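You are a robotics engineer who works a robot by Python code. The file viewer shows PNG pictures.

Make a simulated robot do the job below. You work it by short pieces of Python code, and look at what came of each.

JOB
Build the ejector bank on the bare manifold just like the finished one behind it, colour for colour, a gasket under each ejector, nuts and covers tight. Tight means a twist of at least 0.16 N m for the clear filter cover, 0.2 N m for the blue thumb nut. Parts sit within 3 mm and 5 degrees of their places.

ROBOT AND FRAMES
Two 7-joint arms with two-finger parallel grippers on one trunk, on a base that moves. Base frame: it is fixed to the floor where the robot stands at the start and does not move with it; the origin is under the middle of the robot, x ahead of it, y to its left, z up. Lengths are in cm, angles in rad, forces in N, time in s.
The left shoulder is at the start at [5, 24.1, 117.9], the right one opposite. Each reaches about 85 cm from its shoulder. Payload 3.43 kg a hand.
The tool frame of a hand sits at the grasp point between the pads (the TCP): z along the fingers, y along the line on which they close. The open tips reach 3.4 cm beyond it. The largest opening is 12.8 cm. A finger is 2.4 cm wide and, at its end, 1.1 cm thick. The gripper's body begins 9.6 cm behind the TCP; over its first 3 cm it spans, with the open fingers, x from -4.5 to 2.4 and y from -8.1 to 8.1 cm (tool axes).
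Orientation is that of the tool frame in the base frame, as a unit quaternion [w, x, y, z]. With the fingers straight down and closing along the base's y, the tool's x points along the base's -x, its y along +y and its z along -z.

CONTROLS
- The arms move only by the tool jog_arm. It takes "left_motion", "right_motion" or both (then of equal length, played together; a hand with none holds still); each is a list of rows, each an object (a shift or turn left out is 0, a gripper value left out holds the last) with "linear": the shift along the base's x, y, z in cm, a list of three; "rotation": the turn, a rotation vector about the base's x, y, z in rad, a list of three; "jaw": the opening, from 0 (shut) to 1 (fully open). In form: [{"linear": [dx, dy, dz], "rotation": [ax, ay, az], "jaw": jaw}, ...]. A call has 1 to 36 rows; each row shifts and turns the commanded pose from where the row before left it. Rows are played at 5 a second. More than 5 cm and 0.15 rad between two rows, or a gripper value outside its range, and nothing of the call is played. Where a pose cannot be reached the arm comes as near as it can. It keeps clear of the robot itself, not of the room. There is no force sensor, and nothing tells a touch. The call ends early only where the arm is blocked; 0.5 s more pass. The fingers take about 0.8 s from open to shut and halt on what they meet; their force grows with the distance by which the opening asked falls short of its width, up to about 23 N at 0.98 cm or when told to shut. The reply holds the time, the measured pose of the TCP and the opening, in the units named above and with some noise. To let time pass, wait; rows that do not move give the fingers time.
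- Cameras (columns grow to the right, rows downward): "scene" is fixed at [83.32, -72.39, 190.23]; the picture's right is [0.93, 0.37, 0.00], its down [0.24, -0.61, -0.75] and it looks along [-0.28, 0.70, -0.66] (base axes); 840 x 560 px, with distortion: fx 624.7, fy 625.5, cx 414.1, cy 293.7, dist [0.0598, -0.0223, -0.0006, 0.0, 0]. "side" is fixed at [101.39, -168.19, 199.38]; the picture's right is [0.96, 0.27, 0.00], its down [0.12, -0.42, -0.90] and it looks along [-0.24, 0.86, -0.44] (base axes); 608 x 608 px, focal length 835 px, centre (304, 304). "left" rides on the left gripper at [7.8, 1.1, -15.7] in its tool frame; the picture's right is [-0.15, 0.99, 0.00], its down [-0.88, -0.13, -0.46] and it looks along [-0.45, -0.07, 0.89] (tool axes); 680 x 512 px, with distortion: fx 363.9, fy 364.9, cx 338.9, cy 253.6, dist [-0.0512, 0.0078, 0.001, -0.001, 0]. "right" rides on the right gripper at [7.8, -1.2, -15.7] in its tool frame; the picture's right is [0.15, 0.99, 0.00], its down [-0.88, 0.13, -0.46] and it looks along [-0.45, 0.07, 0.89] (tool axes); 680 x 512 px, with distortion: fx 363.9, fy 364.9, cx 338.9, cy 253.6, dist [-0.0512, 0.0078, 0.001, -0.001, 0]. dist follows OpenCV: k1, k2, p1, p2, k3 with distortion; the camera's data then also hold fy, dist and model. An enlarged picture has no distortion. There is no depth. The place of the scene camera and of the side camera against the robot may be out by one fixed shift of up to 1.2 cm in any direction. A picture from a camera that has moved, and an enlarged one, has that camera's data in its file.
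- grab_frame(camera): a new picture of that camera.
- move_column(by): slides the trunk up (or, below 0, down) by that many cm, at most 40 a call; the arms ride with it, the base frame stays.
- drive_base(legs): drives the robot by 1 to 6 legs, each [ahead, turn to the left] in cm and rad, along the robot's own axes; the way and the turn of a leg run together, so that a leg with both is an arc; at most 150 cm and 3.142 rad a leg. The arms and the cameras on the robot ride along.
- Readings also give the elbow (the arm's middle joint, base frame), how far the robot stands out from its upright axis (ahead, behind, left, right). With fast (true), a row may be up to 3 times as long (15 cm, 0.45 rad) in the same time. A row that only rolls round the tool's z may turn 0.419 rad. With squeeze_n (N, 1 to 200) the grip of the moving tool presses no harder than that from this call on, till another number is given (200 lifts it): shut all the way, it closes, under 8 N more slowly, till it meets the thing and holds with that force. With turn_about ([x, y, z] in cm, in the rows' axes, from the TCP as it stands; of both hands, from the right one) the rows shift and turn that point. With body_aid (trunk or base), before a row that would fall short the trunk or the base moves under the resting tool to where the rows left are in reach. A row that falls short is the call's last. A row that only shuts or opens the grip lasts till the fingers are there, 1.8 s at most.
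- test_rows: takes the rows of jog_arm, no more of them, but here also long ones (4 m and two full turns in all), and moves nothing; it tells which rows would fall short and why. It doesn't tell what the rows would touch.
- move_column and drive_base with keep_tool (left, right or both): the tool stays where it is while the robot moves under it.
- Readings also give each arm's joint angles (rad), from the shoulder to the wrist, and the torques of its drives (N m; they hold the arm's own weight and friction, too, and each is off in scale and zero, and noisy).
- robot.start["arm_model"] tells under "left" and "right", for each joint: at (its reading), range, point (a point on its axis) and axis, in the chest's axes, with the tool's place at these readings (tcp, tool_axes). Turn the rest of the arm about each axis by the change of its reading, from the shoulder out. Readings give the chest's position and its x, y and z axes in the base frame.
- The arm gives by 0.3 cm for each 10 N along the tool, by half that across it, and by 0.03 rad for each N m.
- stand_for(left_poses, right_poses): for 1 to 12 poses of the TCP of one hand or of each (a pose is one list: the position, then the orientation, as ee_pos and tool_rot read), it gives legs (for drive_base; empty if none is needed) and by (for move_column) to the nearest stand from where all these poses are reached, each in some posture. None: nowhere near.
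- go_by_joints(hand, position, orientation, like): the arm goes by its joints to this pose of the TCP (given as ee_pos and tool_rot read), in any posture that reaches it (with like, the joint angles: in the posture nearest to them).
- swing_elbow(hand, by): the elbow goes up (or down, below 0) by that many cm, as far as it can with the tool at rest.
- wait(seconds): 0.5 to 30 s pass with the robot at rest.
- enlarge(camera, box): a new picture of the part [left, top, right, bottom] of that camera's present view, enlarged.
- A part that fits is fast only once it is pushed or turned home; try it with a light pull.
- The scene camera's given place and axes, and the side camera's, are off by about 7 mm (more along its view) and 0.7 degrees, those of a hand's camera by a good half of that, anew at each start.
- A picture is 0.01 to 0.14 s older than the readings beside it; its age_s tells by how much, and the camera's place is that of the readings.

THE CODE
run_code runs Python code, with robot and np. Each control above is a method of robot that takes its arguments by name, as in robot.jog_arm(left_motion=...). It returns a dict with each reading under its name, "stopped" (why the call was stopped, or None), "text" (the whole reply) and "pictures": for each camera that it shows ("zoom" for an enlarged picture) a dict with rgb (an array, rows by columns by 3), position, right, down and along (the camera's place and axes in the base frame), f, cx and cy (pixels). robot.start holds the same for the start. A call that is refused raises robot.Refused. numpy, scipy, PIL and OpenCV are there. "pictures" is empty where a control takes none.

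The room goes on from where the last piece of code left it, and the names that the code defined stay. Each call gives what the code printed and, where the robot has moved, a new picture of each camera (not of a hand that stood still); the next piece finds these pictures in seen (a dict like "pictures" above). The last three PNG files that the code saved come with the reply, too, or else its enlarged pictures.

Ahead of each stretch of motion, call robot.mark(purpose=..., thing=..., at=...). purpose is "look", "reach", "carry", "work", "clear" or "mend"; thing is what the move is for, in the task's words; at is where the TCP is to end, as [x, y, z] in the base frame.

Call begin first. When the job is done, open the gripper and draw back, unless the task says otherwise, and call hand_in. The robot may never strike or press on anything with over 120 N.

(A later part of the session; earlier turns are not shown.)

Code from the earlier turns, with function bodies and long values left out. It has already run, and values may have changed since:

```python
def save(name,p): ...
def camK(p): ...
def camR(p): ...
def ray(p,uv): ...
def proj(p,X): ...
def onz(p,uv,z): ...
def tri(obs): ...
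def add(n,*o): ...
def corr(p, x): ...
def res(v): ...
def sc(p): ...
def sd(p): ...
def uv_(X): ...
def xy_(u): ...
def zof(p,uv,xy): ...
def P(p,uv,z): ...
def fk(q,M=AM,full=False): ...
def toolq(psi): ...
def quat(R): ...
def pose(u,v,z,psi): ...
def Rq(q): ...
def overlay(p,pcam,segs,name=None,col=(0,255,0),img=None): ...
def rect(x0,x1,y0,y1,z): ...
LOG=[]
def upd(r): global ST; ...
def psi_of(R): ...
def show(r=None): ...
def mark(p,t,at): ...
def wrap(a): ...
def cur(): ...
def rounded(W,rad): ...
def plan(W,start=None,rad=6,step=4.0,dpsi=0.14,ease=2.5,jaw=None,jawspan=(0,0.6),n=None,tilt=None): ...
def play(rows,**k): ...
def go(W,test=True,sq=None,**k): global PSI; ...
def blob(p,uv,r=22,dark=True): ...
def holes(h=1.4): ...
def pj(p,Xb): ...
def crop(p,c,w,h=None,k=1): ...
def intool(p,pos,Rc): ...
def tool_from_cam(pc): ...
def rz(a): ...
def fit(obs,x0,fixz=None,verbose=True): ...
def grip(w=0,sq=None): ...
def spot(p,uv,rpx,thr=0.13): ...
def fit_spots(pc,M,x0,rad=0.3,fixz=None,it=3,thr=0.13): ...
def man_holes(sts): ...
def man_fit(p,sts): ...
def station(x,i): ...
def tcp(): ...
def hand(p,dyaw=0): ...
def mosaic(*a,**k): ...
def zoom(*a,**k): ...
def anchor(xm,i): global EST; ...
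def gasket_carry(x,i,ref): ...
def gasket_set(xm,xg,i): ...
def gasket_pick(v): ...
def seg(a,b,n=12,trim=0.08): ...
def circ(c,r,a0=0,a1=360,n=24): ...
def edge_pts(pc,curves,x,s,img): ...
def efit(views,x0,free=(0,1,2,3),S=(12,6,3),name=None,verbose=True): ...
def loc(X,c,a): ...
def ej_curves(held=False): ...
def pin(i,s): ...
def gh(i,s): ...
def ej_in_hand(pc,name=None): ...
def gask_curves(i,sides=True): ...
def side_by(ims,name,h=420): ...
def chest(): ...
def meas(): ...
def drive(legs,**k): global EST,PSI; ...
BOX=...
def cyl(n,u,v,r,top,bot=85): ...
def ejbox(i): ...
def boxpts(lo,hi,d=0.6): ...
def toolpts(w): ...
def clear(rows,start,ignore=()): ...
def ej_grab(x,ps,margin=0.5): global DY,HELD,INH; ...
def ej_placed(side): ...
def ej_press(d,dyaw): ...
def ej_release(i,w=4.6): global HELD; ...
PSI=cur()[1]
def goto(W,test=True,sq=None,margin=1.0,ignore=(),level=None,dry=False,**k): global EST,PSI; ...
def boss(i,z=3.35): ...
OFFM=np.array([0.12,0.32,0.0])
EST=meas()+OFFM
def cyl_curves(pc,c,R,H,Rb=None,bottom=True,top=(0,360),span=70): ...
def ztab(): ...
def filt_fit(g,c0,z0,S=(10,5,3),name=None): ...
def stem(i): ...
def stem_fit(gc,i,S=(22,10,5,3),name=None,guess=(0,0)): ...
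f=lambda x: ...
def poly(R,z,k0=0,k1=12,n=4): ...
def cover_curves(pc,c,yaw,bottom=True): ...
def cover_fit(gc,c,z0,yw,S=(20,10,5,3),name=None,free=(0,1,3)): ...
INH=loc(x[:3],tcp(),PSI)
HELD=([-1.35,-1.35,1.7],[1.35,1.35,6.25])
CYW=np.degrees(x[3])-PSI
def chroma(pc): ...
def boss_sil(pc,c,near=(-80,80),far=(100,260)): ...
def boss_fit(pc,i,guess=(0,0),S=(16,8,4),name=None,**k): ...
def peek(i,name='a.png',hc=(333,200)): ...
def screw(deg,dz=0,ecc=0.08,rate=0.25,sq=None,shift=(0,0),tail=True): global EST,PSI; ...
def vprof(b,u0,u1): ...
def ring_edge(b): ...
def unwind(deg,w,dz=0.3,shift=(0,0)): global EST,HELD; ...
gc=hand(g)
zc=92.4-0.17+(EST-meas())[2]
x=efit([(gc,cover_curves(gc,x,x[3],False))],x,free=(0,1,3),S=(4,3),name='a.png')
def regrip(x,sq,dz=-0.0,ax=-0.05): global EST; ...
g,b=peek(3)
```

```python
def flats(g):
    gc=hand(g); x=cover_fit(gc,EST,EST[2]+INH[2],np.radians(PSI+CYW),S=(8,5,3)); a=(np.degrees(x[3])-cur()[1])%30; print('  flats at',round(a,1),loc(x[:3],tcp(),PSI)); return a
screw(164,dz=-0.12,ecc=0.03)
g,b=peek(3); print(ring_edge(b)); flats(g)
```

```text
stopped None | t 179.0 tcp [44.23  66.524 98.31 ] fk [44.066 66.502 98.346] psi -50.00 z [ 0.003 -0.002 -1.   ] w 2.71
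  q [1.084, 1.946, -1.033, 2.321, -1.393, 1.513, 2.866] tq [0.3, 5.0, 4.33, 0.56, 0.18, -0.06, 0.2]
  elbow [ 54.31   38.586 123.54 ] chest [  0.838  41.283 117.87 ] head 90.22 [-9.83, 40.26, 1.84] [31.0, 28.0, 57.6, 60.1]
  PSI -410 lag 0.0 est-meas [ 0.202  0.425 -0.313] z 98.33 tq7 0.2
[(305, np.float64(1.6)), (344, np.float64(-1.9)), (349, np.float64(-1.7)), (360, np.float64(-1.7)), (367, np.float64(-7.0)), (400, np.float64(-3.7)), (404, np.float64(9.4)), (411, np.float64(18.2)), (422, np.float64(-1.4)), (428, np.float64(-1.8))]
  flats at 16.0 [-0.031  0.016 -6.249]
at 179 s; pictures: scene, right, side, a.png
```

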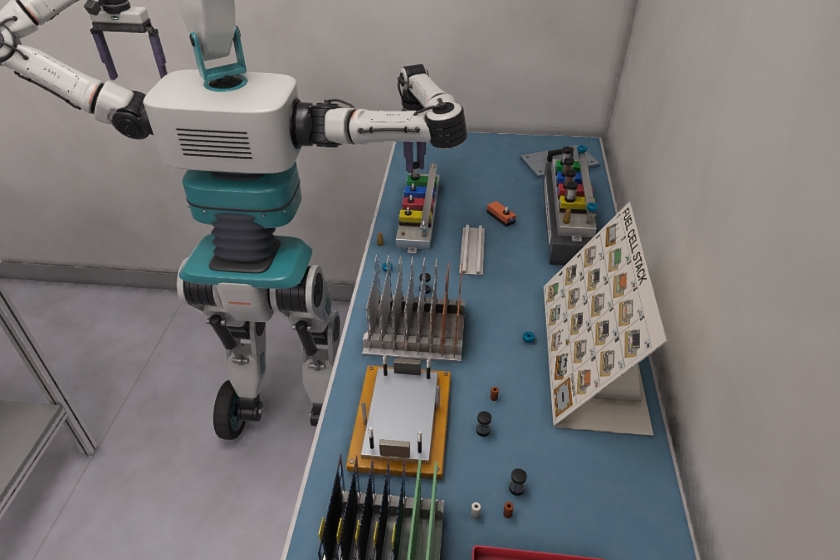

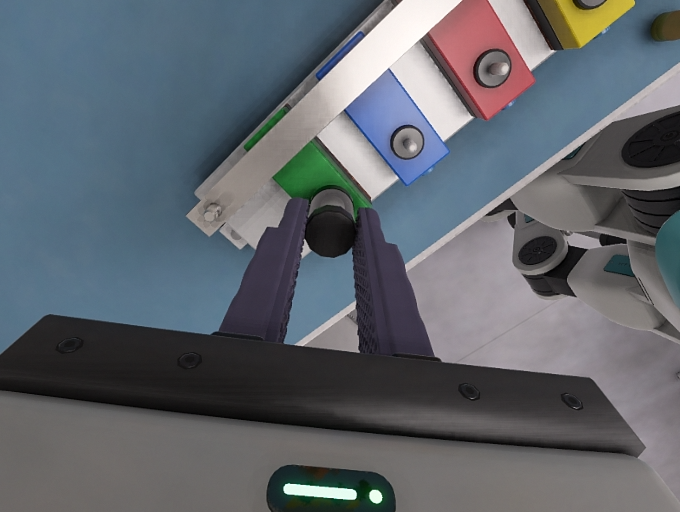

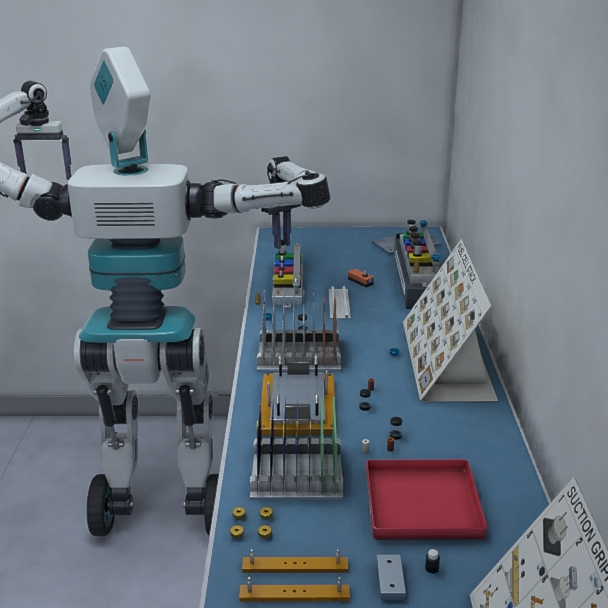

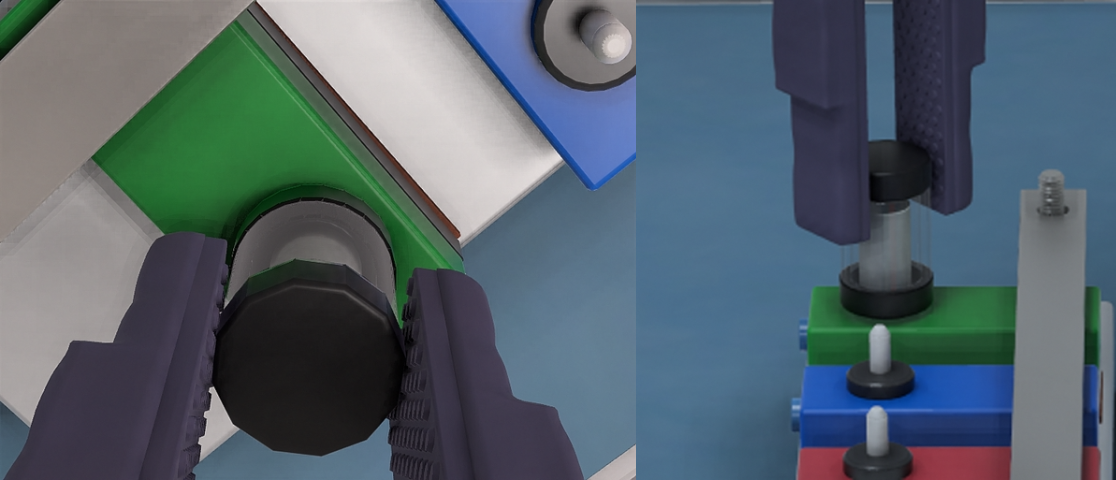

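```python
unwind(300,3.8,dz=0.1)
g=zoom((333,228),4); gc=hand(g); zc=92.4-0.35+(EST-meas())[2]
x=cover_fit(gc,EST,zc,np.radians(PSI+CYW)); print(loc(x[:3],tcp(),PSI),(np.degrees(x[3])-PSI)%30)
regrip(x,10)
screw(75,dz=-0.06,ecc=0.03)
g,b=peek(3); print(ring_edge(b)); flats(g)
```

```text
stopped None | t 179.9 tcp [44.1   66.352 98.33 ] fk [43.995 66.344 98.421] psi -49.52 z [ 0.002 -0.001 -1.   ] w 3.82
  q [1.086, 1.951, -1.031, 2.327, -1.389, 1.515, 2.859] tq [1.24, 5.39, 5.23, 0.39, 0.12, 0.04, 0.21]
  elbow [ 54.581  38.17  123.37 ] chest [  0.863  41.297 117.86 ] head 90.23 [-9.83, 40.26, 1.84] [30.9, 28.0, 57.5, 60.1]
stopped None | t 183.4 tcp [44.311 66.481 98.28 ] fk [44.278 66.408 98.336] psi -109.49 z [ 0.001  0.003 -1.   ] w 3.82
  q [1.262, 1.925, -1.159, 2.32, -1.41, 1.585, -2.379] tq [0.46, 3.52, 5.27, 0.27, 0.18, -0.05, 0.15]
  elbow [ 54.838  37.935 120.98 ] chest [  0.973  41.361 117.62 ] head 90.23 [-9.83, 40.26, 1.84] [29.7, 28.0, 57.5, 60.2]
  PSI -110 lag 0.51 est-meas [ 0.134  0.507 -0.193] z 98.31 tq7 0.15
[-0.086 -0.059 -6.258] 16.2863091136025
stopped None | t 184.9 tcp [44.191 66.648 98.19 ] fk [44.229 66.55  98.271] psi -109.65 z [-0.001  0.002 -1.   ] w 2.67
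  q [1.26, 1.92, -1.159, 2.318, -1.412, 1.583, -2.375] tq [0.63, 3.1, 5.19, 0.46, 0.09, 0.08, 0.17]
  elbow [ 54.477  38.437 120.93 ] chest [  0.973  41.361 117.62 ] head 90.23 [-9.83, 40.26, 1.84] [29.8, 28.0, 57.5, 60.2]
stopped None | t 186.8 tcp [44.276 66.542 98.24 ] fk [44.304 66.474 98.261] psi 175.02 z [ 0.001  0.004 -1.   ] w 2.67
  q [1.222, 1.929, -1.133, 2.32, -1.41, 1.566, -1.063] tq [1.35, 2.97, 5.5, 0.03, 0.02, -0.36, 0.12]
  elbow [ 54.831  38.33  121.43 ] chest [  0.975  41.329 117.66 ] head 90.23 [-9.83, 40.26, 1.84] [31.6, 28.0, 57.5, 60.2]
  PSI -185 lag 0.02 est-meas [ 0.115  0.466 -0.196] z 98.25 tq7 0.12
[(312, np.float64(-3.1)), (315, np.float64(8.8)), (333, np.float64(1.8)), (343, np.float64(-1.6)), (348, np.float64(-1.7)), (353, np.float64(-1.7)), (361, np.float64(-1.8)), (367, np.float64(-7.3)), (370, np.float64(-5.7)), (375, np.float64(2.2)), (400, np.float64(-2.1)), (404, np.float64(7.7)), (411, np.float64(17.8)), (428, np.float64(-1.8))]
  flats at 15.9 [-0.019  0.01  -6.249]
at 187 s; pictures: scene, right, side, a.png
```

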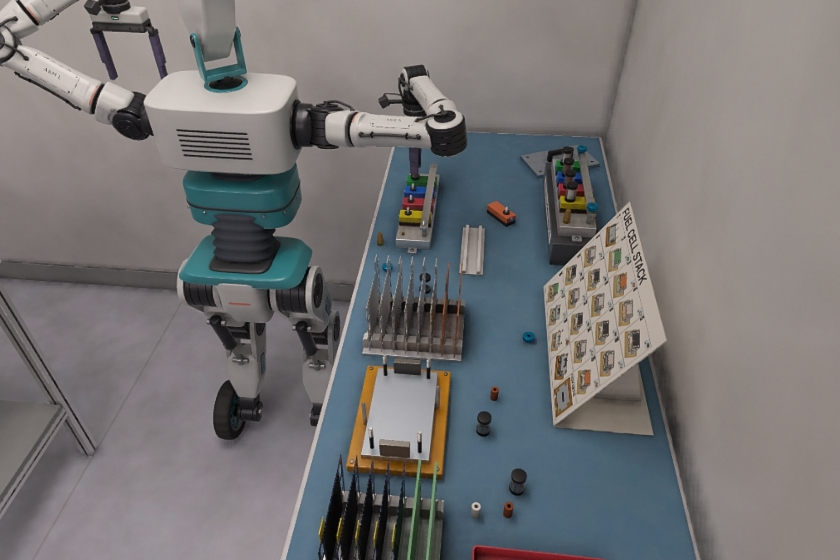

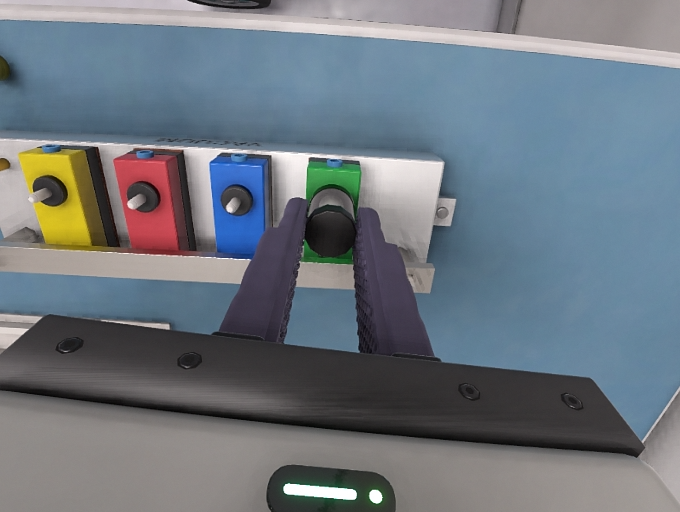

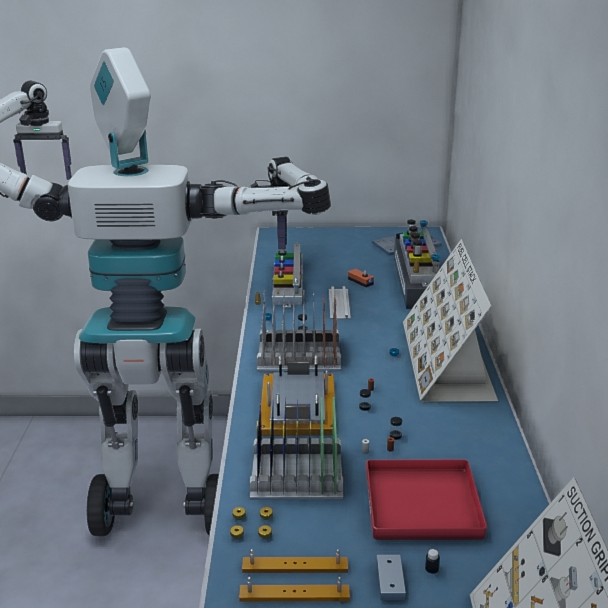

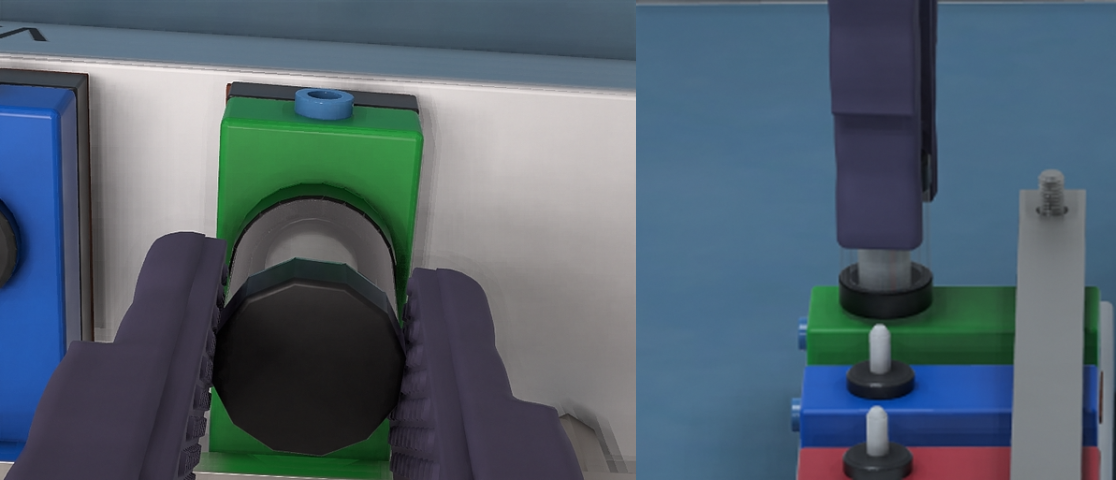

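```python
screw(80,dz=-0.06,ecc=0.03)
g,b=peek(3); print(ring_edge(b)); flats(g)
```

```text
stopped None | t 188.7 tcp [44.23  66.524 98.23 ] fk [44.272 66.529 98.199] psi 95.17 z [ 0.     0.003 -1.   ] w 2.67
  q [1.192, 1.934, -1.11, 2.321, -1.405, 1.555, 0.333] tq [0.75, 4.48, 5.87, 0.39, -0.11, -0.26, 0.22]
  elbow [ 54.835  38.381 121.73 ] chest [  0.967  41.414 117.6  ] head 90.23 [-9.83, 40.26, 1.84] [34.9, 28.0, 57.5, 60.2]
  PSI -265 lag 0.17 est-meas [ 0.127  0.42  -0.22 ] z 98.21 tq7 0.22
[(342, np.float64(-1.5)), (349, np.float64(-2.6)), (360, np.float64(-2.3)), (367, np.float64(-9.7)), (399, np.float64(-3.1)), (403, np.float64(5.2)), (410, np.float64(19.0)), (417, np.float64(-1.3)), (428, np.float64(-2.1))]
  flats at 16.4 [-0.02   0.01  -6.249]
at 189 s; pictures: scene, right, side, a.png
```

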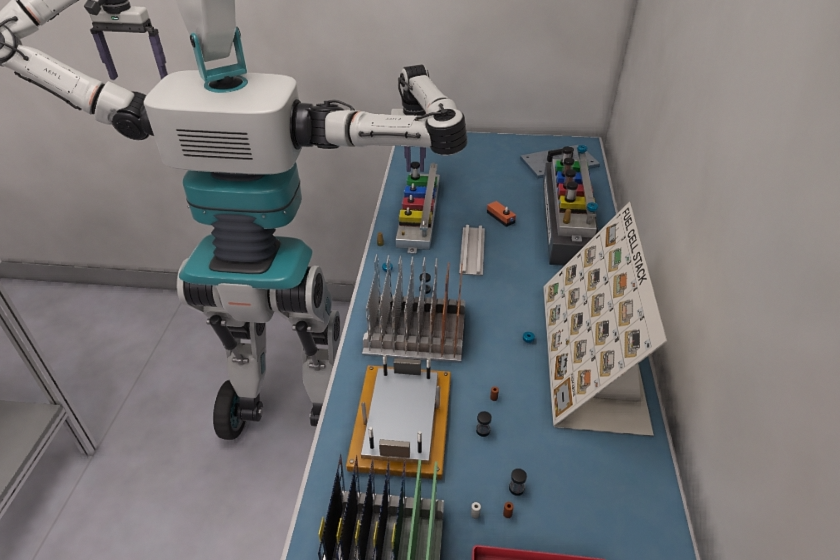

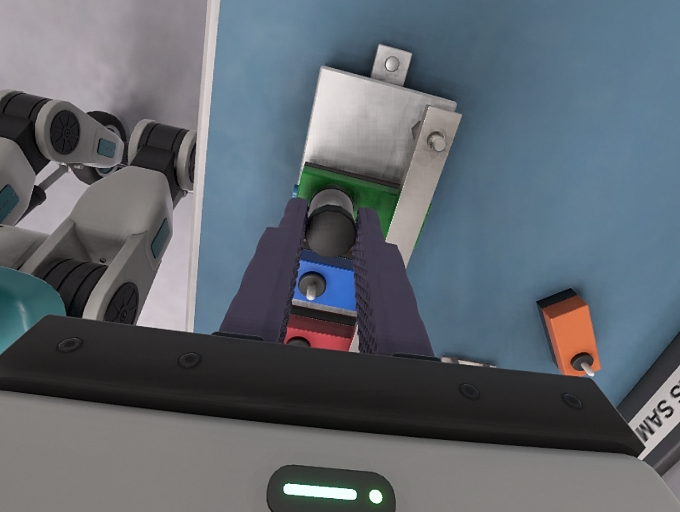

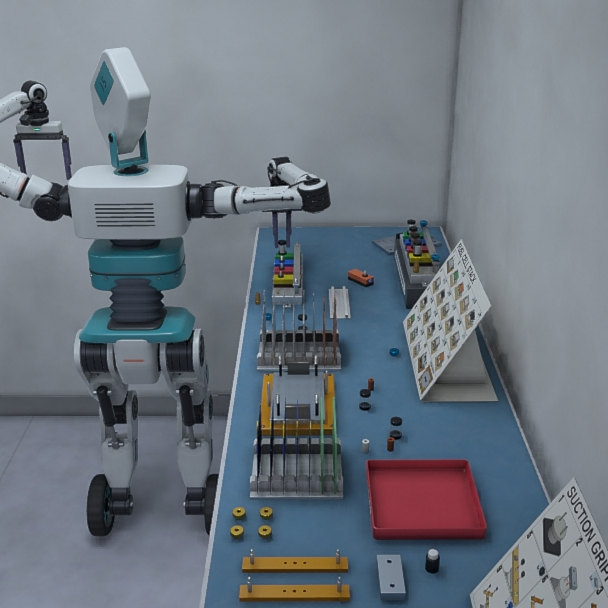

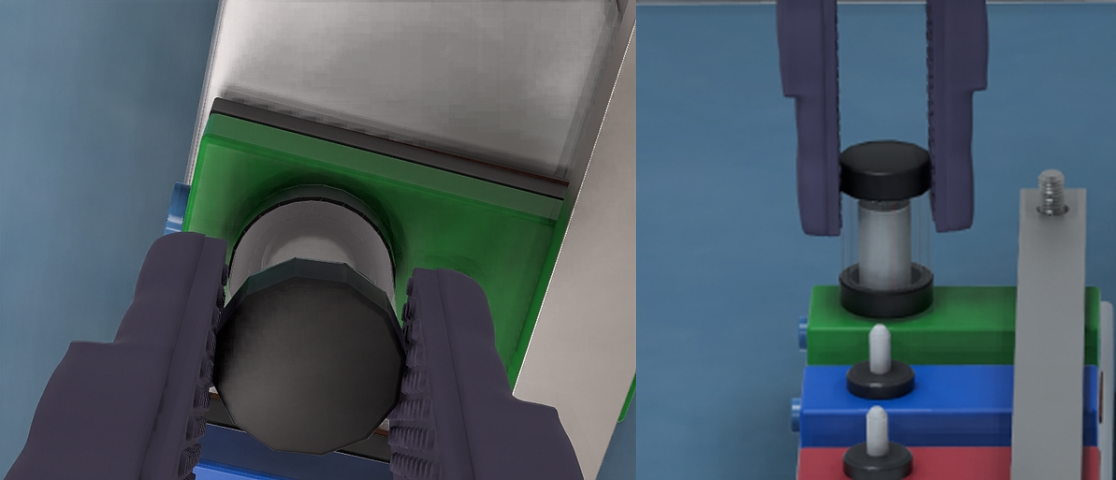

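```python
screw(80,dz=-0.18,ecc=0.03)
g,b=peek(3); print(ring_edge(b)); flats(g)
```

```text
stopped None | t 190.6 tcp [43.998 66.587 98.14 ] fk [44.116 66.546 98.08 ] psi 14.94 z [ 0.002 -0.004 -1.   ] w 2.67
  q [1.145, 1.932, -1.079, 2.32, -1.401, 1.541, 1.735] tq [0.5, 3.52, 4.47, 0.27, -0.24, -0.53, 0.21]
  elbow [ 54.473  38.614 122.69 ] chest [  0.937  41.381 117.63 ] head 90.22 [-9.83, 40.26, 1.84] [31.9, 28.0, 57.5, 60.2]
  PSI -345 lag -0.06 est-meas [ 0.289  0.403 -0.296] z 98.11 tq7 0.21
[(319, np.float64(9.6)), (335, np.float64(1.6)), (346, np.float64(-1.2)), (350, np.float64(-2.2)), (355, np.float64(-1.8)), (363, np.float64(-2.1)), (370, np.float64(-6.6)), (373, np.float64(-6.2)), (377, np.float64(1.9)), (403, np.float64(-2.0)), (410, np.float64(17.5)), (428, np.float64(-2.0))]
  flats at 16.1 [-0.028  0.002 -6.249]
at 191 s; pictures: scene, right, side, a.png
```

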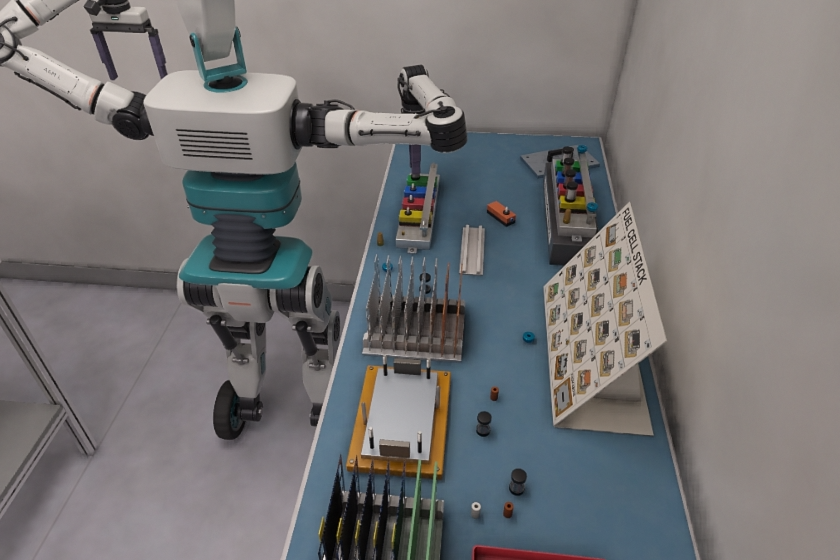

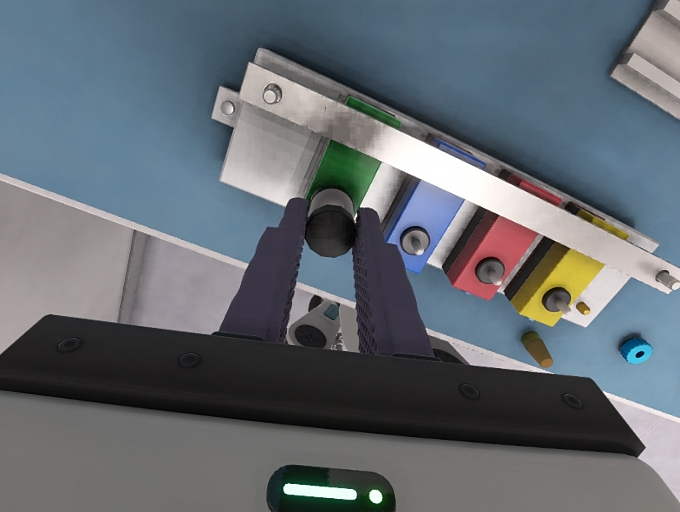

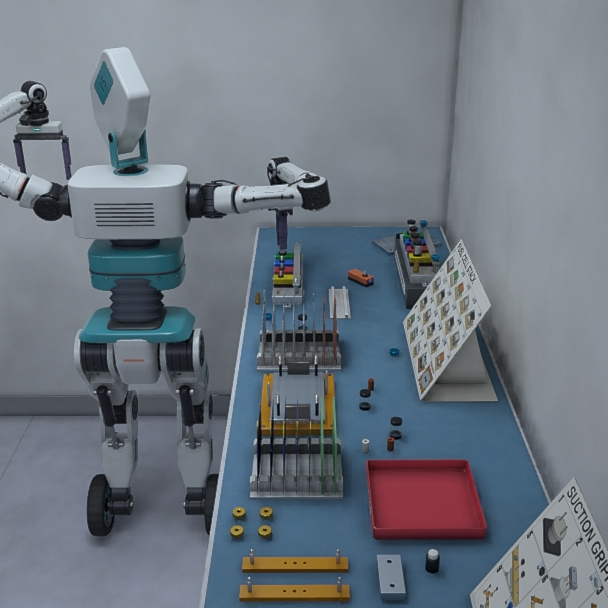

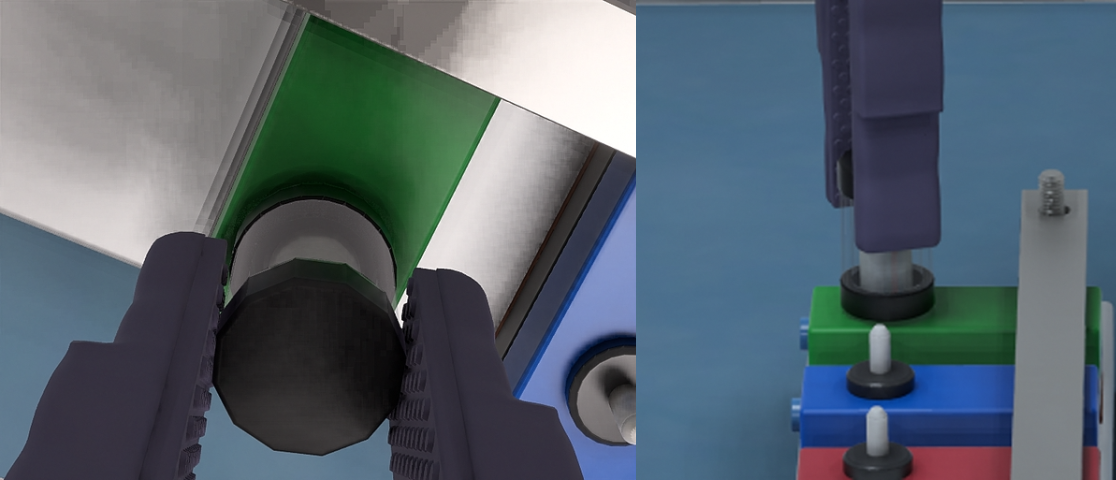

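```python
screw(65,dz=-0.05,ecc=0.03)
g,b=peek(3); print(ring_edge(b)); flats(g)
```

```text
stopped None | t 192.1 tcp [44.235 66.543 98.14 ] fk [44.228 66.686 98.085] psi -50.00 z [ 0.001  0.002 -1.   ] w 2.67
  q [1.119, 1.941, -1.073, 2.321, -1.408, 1.515, 2.866] tq [-0.47, 4.37, 4.0, 0.49, -0.02, -0.06, 0.23]
  elbow [ 54.637  38.569 123.07 ] chest [  0.914  41.449 117.94 ] head 90.23 [-9.83, 40.26, 1.84] [31.0, 28.0, 57.6, 60.1]
  PSI -410 lag 0.0 est-meas [ 0.125  0.385 -0.348] z 98.11 tq7 0.23
[(311, np.float64(1.5)), (352, np.float64(-2.0)), (357, np.float64(-1.7)), (372, np.float64(-7.9)), (404, np.float64(-3.2)), (410, np.float64(20.6)), (423, np.float64(-1.3)), (428, np.float64(-1.9))]
  flats at 16.4 [-0.028  0.017 -6.249]
at 192 s; pictures: scene, right, side, a.png
```

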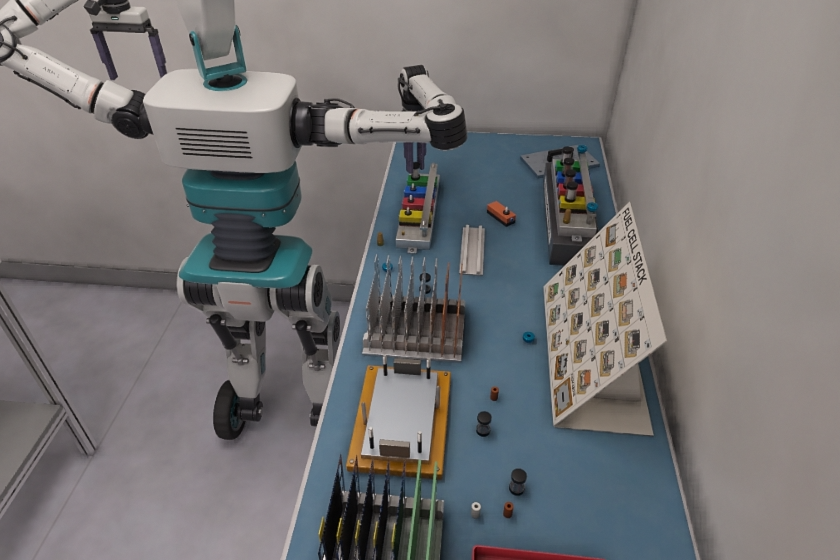

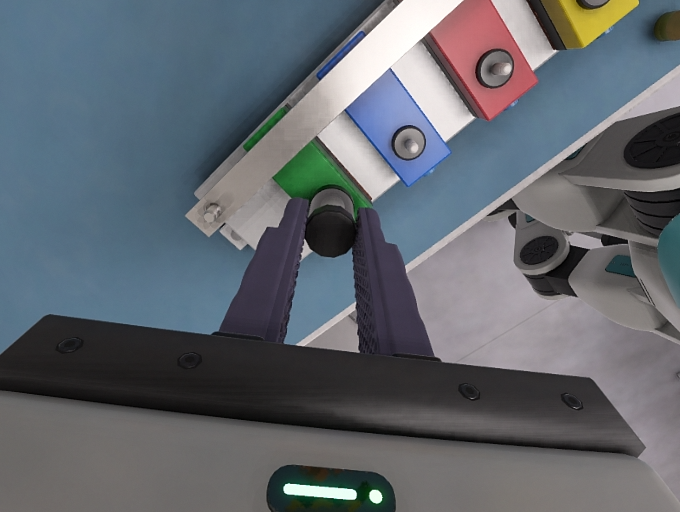

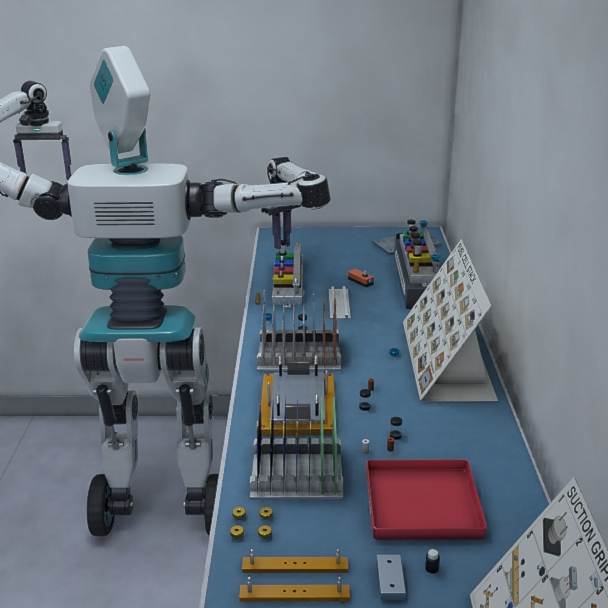

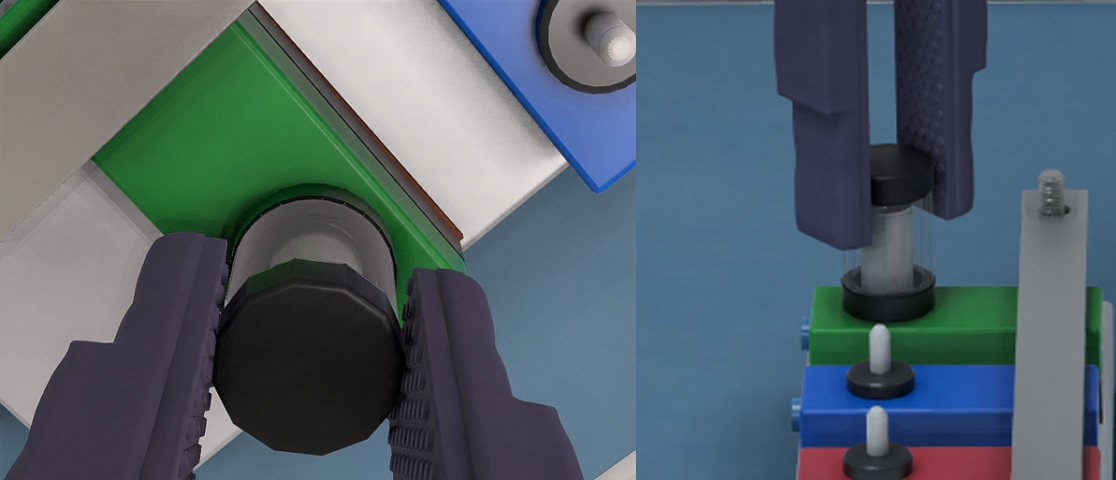

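```python
unwind(300,3.8,dz=0.1)
g=zoom((333,228),4); gc=hand(g); zc=92.4-0.45+(EST-meas())[2]
x=cover_fit(gc,EST,zc,np.radians(PSI+CYW)); print(loc(x[:3],tcp(),PSI),(np.degrees(x[3])-PSI)%30)
regrip(x,10)
for k in range(4):
    r=screw(70,dz=-0.06,ecc=0.03)
    g=zoom((333,200),4); a=flats(g)
    if r['right_joint torques'][6]>0.3 or abs(a-16)>2: break
g,b=peek(3); print(ring_edge(b))
```

```text
stopped None | t 193.2 tcp [44.195 66.398 97.97 ] fk [44.209 66.535 97.935] psi -49.52 z [ 0.003  0.001 -1.   ] w 3.78
  q [1.117, 1.946, -1.077, 2.325, -1.408, 1.51, 2.857] tq [1.36, 5.18, 4.96, 0.39, 0.12, -0.09, 0.14]
  elbow [ 54.404  38.053 123.26 ] chest [  0.939  41.463 117.93 ] head 90.23 [-9.83, 40.26, 1.84] [30.9, 28.0, 57.6, 60.1]
stopped None | t 196.7 tcp [44.234 66.616 98.03 ] fk [44.303 66.725 98.051] psi -109.65 z [-0.001  0.002 -1.   ] w 3.78
  q [1.297, 1.916, -1.208, 2.318, -1.433, 1.58, -2.377] tq [1.29, 2.55, 5.3, 0.44, 0.18, -0.05, 0.18]
  elbow [ 55.127  38.198 120.91 ] chest [  0.939  41.463 117.91 ] head 90.23 [-9.83, 40.26, 1.84] [29.8, 28.0, 57.6, 60.2]
  PSI -110 lag 0.35 est-meas [ 0.167  0.343 -0.176] z 98.04 tq7 0.18
[ 0.043 -0.015 -6.091] 16.291336841235548
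stopped None | t 198.1 tcp [44.15  66.421 98.09 ] fk [44.262 66.642 98.058] psi -109.65 z [-0.001  0.002 -1.   ] w 2.7
  q [1.297, 1.92, -1.208, 2.321, -1.431, 1.578, -2.374] tq [0.96, 3.43, 5.29, 0.54, 0.13, -0.03, 0.17]
  elbow [ 54.948  38.454 121.15 ] chest [  0.942  41.473 117.91 ] head 90.23 [-9.83, 40.26, 1.84] [29.7, 28.0, 57.6, 60.2]
stopped None | t 199.7 tcp [44.13  66.385 98.06 ] fk [44.141 66.431 98.068] psi 179.98 z [ 0.003  0.004 -1.   ] w 2.7
  q [1.26, 1.925, -1.189, 2.328, -1.435, 1.56, -1.143] tq [-0.05, 3.51, 4.75, 0.6, 0.08, -0.11, 0.19]
  elbow [ 55.055  38.466 121.48 ] chest [  0.881  41.365 118.17 ] head 90.23 [-9.83, 40.26, 1.84] [31.4, 28.0, 57.7, 60.2]
  PSI -180 lag -0.02 est-meas [ 0.273  0.496 -0.26 ] z 98.06 tq7 0.19
  flats at 16.8 [-0.148 -0.002 -6.249]
stopped None | t 201.2 tcp [44.243 66.458 97.99 ] fk [44.3   66.468 97.96 ] psi 110.40 z [ 0.003  0.003 -1.   ] w 2.67
  q [1.189, 1.932, -1.115, 2.321, -1.41, 1.552, 0.068] tq [0.41, 3.79, 5.03, 0.03, 0.21, -0.01, 0.38]
  elbow [ 54.346  38.296 121.96 ] chest [  0.986  41.368 117.56 ] head 90.23 [-9.83, 40.26, 1.84] [34.2, 28.0, 57.5, 60.2]
  PSI -250 lag 0.4 est-meas [ 0.118  0.412 -0.23 ] z 97.97 tq7 0.38
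  flats at 9.3 [-0.148  0.006 -6.249]
[(349, np.float64(-1.5)), (353, np.float64(-1.9)), (366, np.float64(-2.2)), (373, np.float64(-7.7)), (406, np.float64(-4.1)), (410, np.float64(25.5)), (421, np.float64(-1.2)), (428, np.float64(-2.0))]
at 201 s; pictures: scene, right, side, a.png
```

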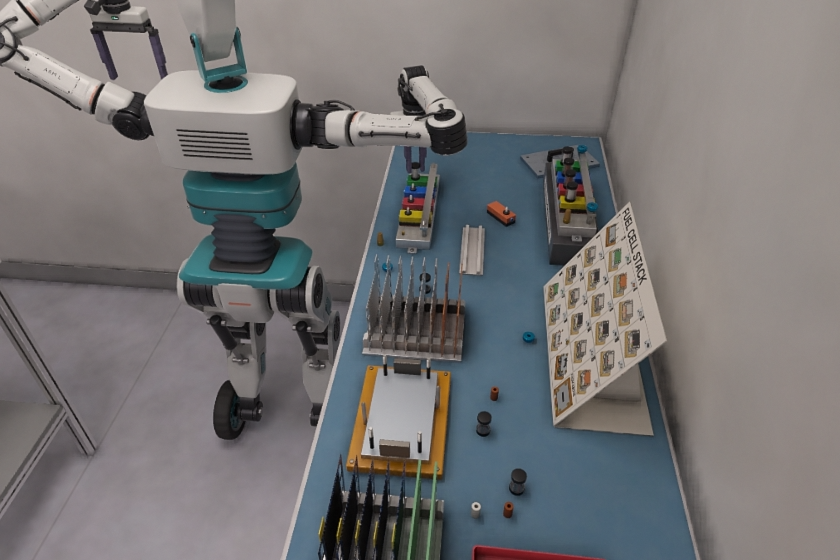

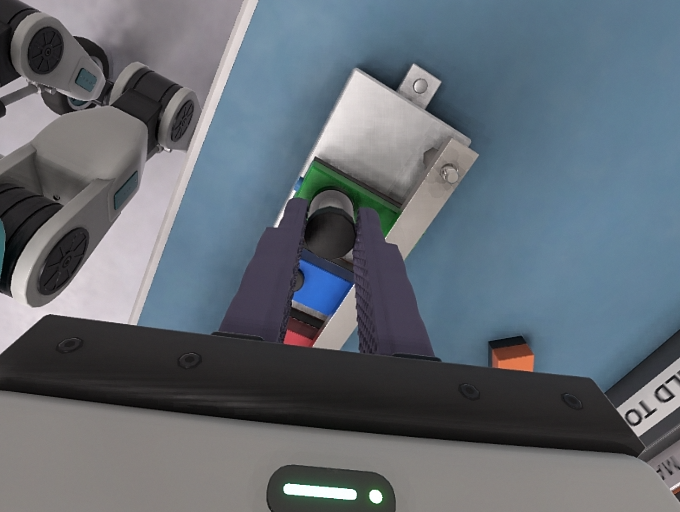

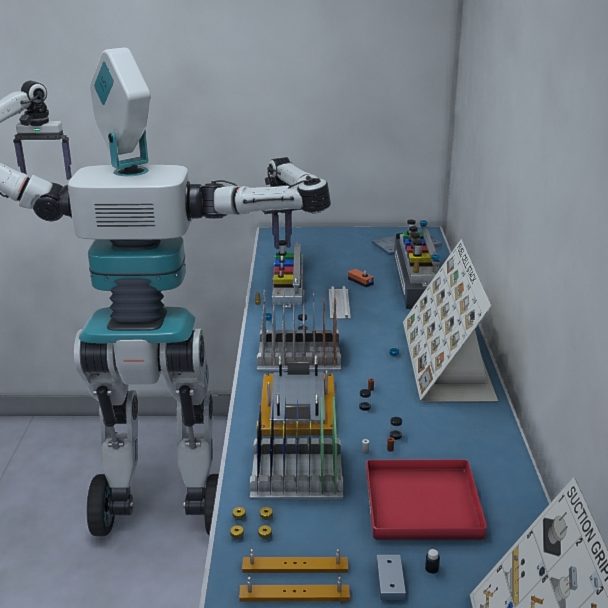

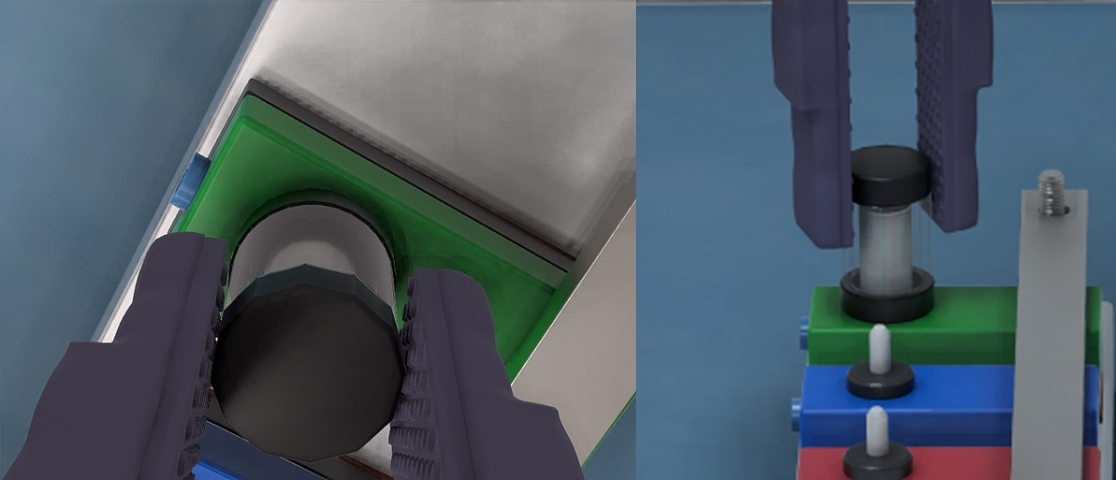

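```python
base7=np.array([l['right_joint torques'][6] for l in LOG[:60]]); print('idle tq7',np.median(base7),base7.std())
play([{'jaw':0}],squeeze_n=15)
r=screw(20,rate=0.12,ecc=0.0)
g=zoom((333,200),4); a=flats(g)
```

```text
idle tq7 0.17 0.04052571200279315
stopped None | t 201.8 tcp [44.243 66.458 97.99 ] fk [44.3   66.468 97.97 ] psi 110.29 z [ 0.001  0.001 -1.   ] w 2.66
  q [1.189, 1.932, -1.115, 2.321, -1.41, 1.552, 0.068] tq [1.23, 3.96, 5.19, 0.45, 0.09, 0.0, 0.21]
  elbow [ 54.346  38.296 121.96 ] chest [  0.986  41.368 117.57 ] head 90.23 [-9.83, 40.26, 1.84] [34.2, 28.0, 57.5, 60.2]
stopped None | t 203.1 tcp [44.24  66.449 98.   ] fk [44.275 66.448 97.976] psi 90.49 z [ 0.  0. -1.] w 2.66
  q [1.161, 1.939, -1.094, 2.323, -1.405, 1.539, 0.412] tq [0.08, 4.2, 5.16, 0.03, 0.17, 0.23, 0.44]
  elbow [ 54.589  38.24  122.12 ] chest [  0.988  41.377 117.57 ] head 90.23 [-9.83, 40.26, 1.84] [35.0, 28.0, 57.5, 60.1]
  PSI -270 lag 0.49 est-meas [ 0.131  0.427 -0.243] z 97.99 tq7 0.44
  flats at 23.3 [-0.138 -0.005 -6.249]
at 203 s; pictures: scene, right, side, 437_zoom.png
```

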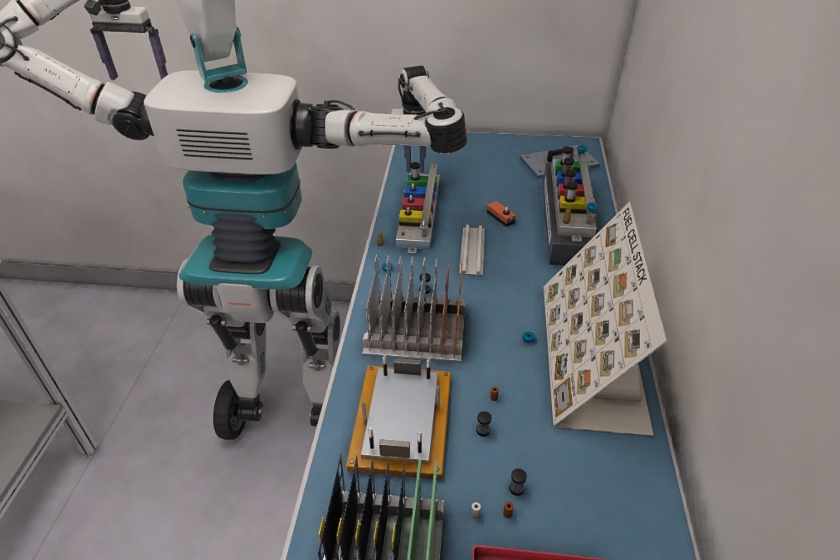

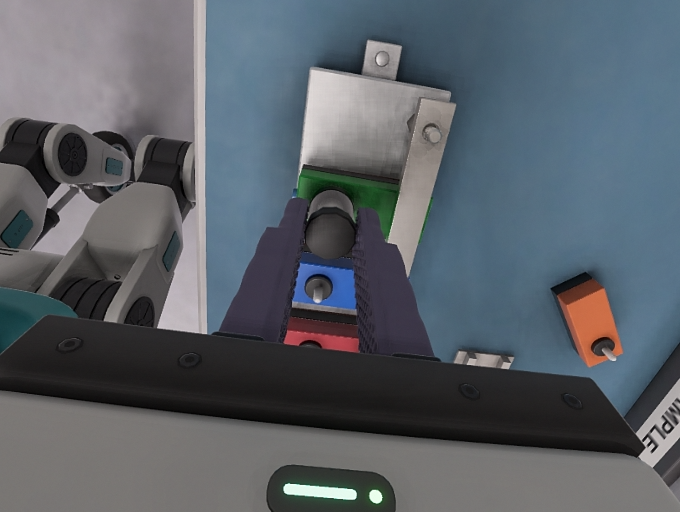

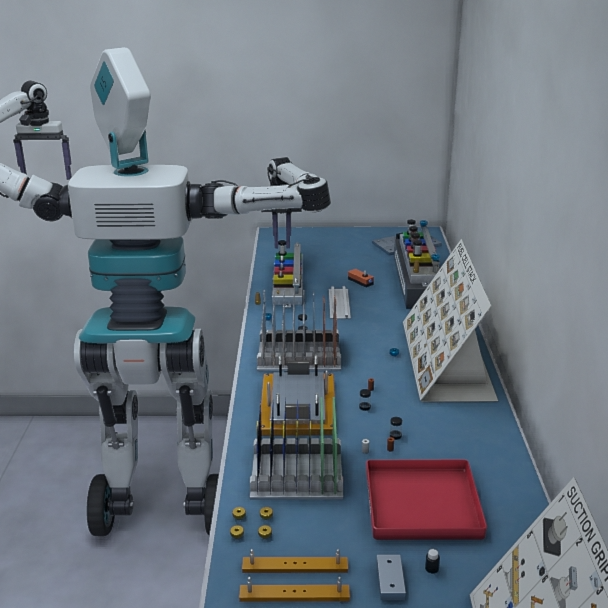

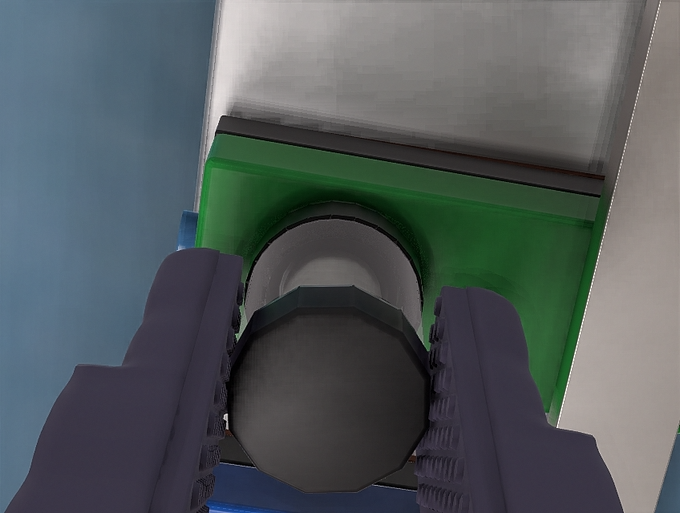

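```python
mark('clear','clear filter cover',[44.4,66.9,103]); HELD=None
play([{'jaw':3.9/12.8}]); cyl('stem3',*stem(3)[:2],1.4,96.5,91); EST=meas()+OFFM+[0,0,-0.15]
p0=tcp(); goto([[p0[0],p0[1],103,PSI],[60,58,103,-245],[71,44,102,-215]],rad=2.5,ignore=('stem3',),margin=0.8)
mark('reach','blue thumb nut',[76.3,10.1,89.5])
drive([[-22.3,0]])
BOX.pop('nutB')
goto([[76.3,10.1,99,-198],[76.3,10.1,92.6,-198]],rad=4,jaw=4.4)
g=zoom((335,205),5); save('a.png',g)
```

```text
stopped None | t 203.9 tcp [44.24  66.449 97.99 ] fk [44.268 66.479 97.965] psi 90.49 z [ 0.  0. -1.] w 3.87
  q [1.161, 1.936, -1.094, 2.321, -1.405, 1.541, 0.414] tq [1.0, 3.95, 5.28, 0.49, 0.08, -0.02, 0.17]
  elbow [ 54.679  38.34  121.99 ] chest [  0.986  41.368 117.57 ] head 90.23 [-9.83, 40.26, 1.84] [35.0, 28.0, 57.5, 60.1]
  rows 13 clearance [(2.4, 'bar'), (3.0, 'ej3'), (3.8, 'studF'), (4.4, 'ej2')]
stopped None | t 206.9 tcp [ 70.67   43.728 101.91 ] fk [ 70.699  43.636 101.936] psi 145.24 z [-0.005 -0.002 -1.   ] w 3.87
  q [1.415, 2.403, -1.34, 1.541, -1.456, 1.702, -1.801] tq [-6.47, 2.42, 6.6, 0.85, 0.0, -0.08, 0.19]
  elbow [ 47.285  25.23  121.55 ] chest [  0.9    41.318 117.68 ] head 90.23 [-9.83, 40.26, 1.84] [28.0, 28.0, 57.5, 75.5]
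  est [ 71.  44. 102.] est-meas [0.316 0.318 0.077]
stopped None | t 208.9 tcp [ 70.857  21.523 101.97 ] fk [ 70.85   21.378 102.079] psi 145.22 z [ 0.001 -0.003 -1.   ] w 3.87
  q [1.414, 2.405, -1.339, 1.546, -1.457, 1.702, -1.798] tq [-6.44, 2.26, 6.34, 0.82, 0.07, 0.01, 0.18]
  elbow [ 47.552   3.014 121.5  ] chest [  1.115  19.064 117.79 ] head 90.23 [-3.83, 18.95, 1.842] [28.0, 28.0, 57.5, 75.5]
  est [ 71.092  21.828 102.012] -214.88540844097386 vs meas [ 0.238  0.378 -0.012]
  rows 8 clearance [(3.1, 'sign'), (3.5, 'table'), (5.8, 'rack1'), (10.7, 'rack1base')]
stopped None | t 211.1 tcp [75.802  9.549 92.5  ] fk [75.911  9.585 92.584] psi 162.17 z [-0.001 -0.002 -1.   ] w 4.38
  q [1.59, 2.433, -1.614, 1.182, -1.574, 1.538, -2.505] tq [-8.98, 0.16, 6.12, 1.59, 0.08, -0.01, 0.19]
  elbow [ 46.977   1.968 117.47 ] chest [  1.     19.023 117.72 ] head 90.23 [-4.06, 18.43, 1.841] [28.0, 28.0, 57.5, 79.7]
  est [76.3 10.1 92.6] est-meas [0.444 0.533 0.058]
at 211 s; pictures: scene, right, left, side, a.png
```

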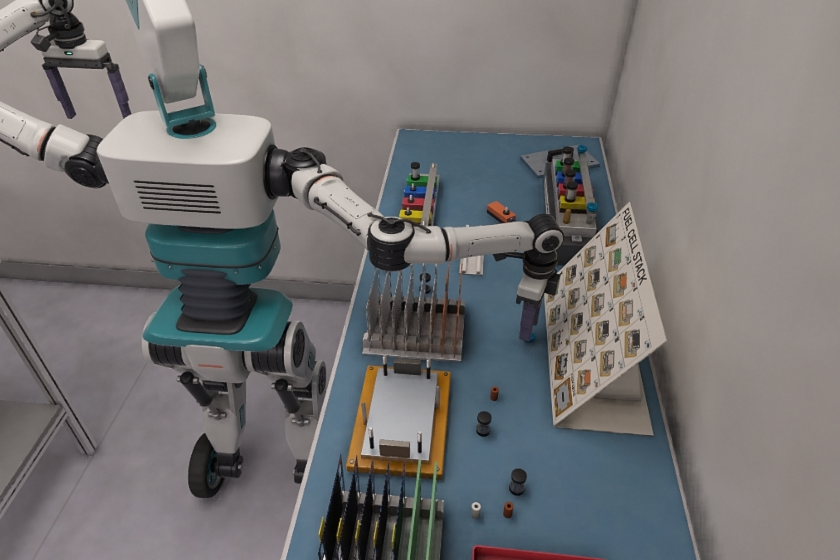

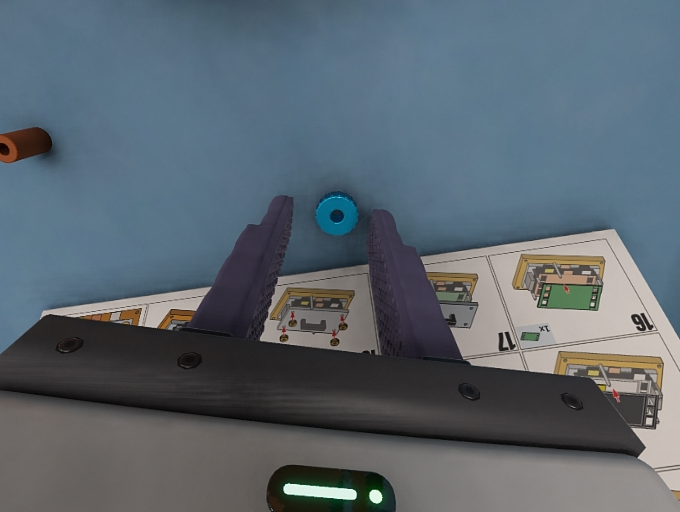

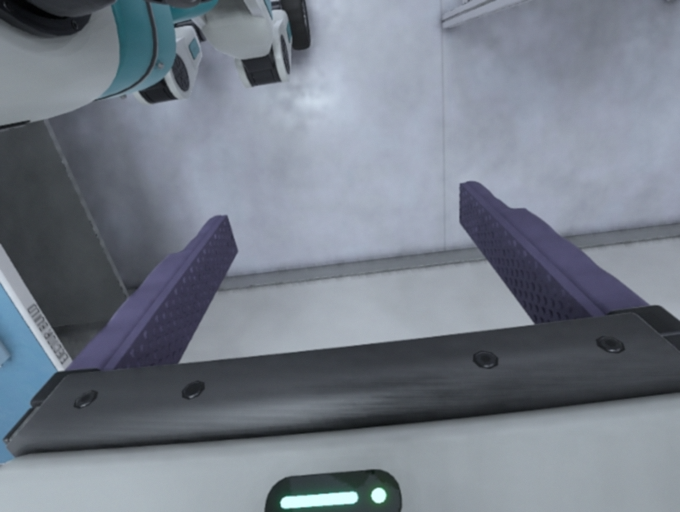

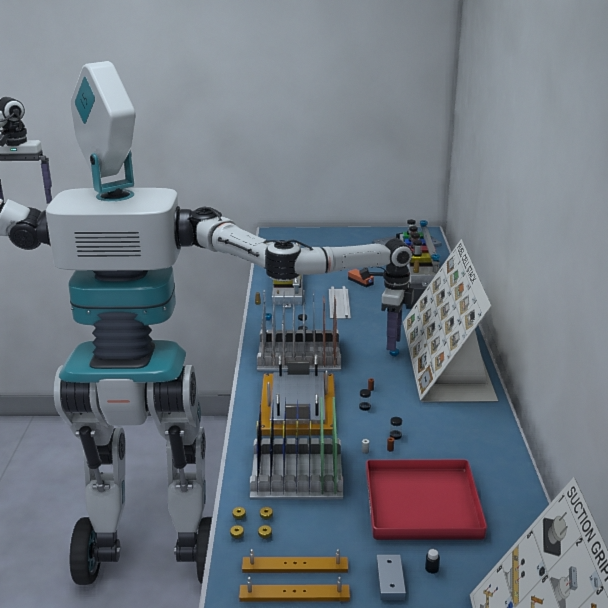

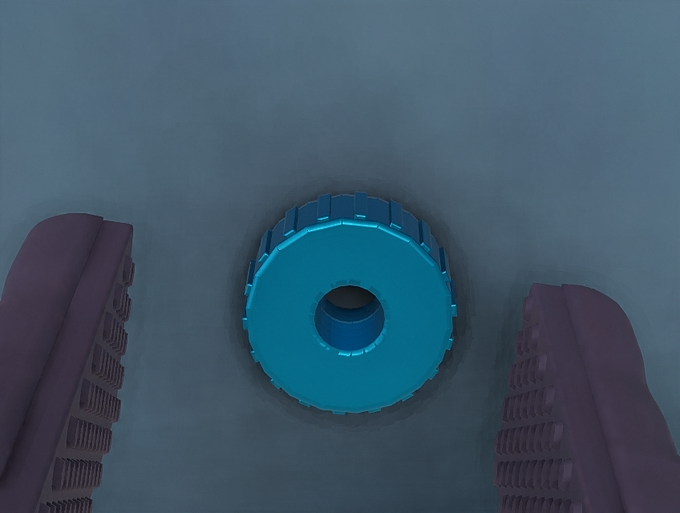

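```python
gc=hand(g); z0=ztab()
for H in (1.0,1.2,1.4):
    c=P(gc,(349.5,318),z0+H); R=np.linalg.norm(P(gc,(246,303),z0+H)-P(gc,(453,334),z0+H))/2; rh=np.linalg.norm(P(gc,(315,313),z0+H)-P(gc,(384,323),z0+H))/2
    b_=P(gc,(365,196),z0); t_=P(gc,(363,222),z0+H); print(H,c,R,rh,'foot r',np.linalg.norm(b_[:2]-c[:2]),'rim r',np.linalg.norm(t_[:2]-c[:2]),'bore foot',np.linalg.norm(P(gc,(351,308),z0)[:2]-c[:2]))
```

```text
1.0 [76.846 10.313 86.938] 1.3269003635392806 0.44189125779937183 foot r 1.2956454661544732 rim r 1.277767015927043 bore foot 0.25070243407041376
1.2 [76.769 10.328 87.138] 1.3145254010521574 0.4377700834528125 foot r 1.2179054323750198 rim r 1.2658502817668176 bore foot 0.3289529267549543
1.4 [76.692 10.343 87.338] 1.302150438565038 0.4336489091062565 foot r 1.1402531802044544 rim r 1.2539335476066238 bore foot 0.40725366801082036
at 211 s; pictures: none, as the robot has not moved
```

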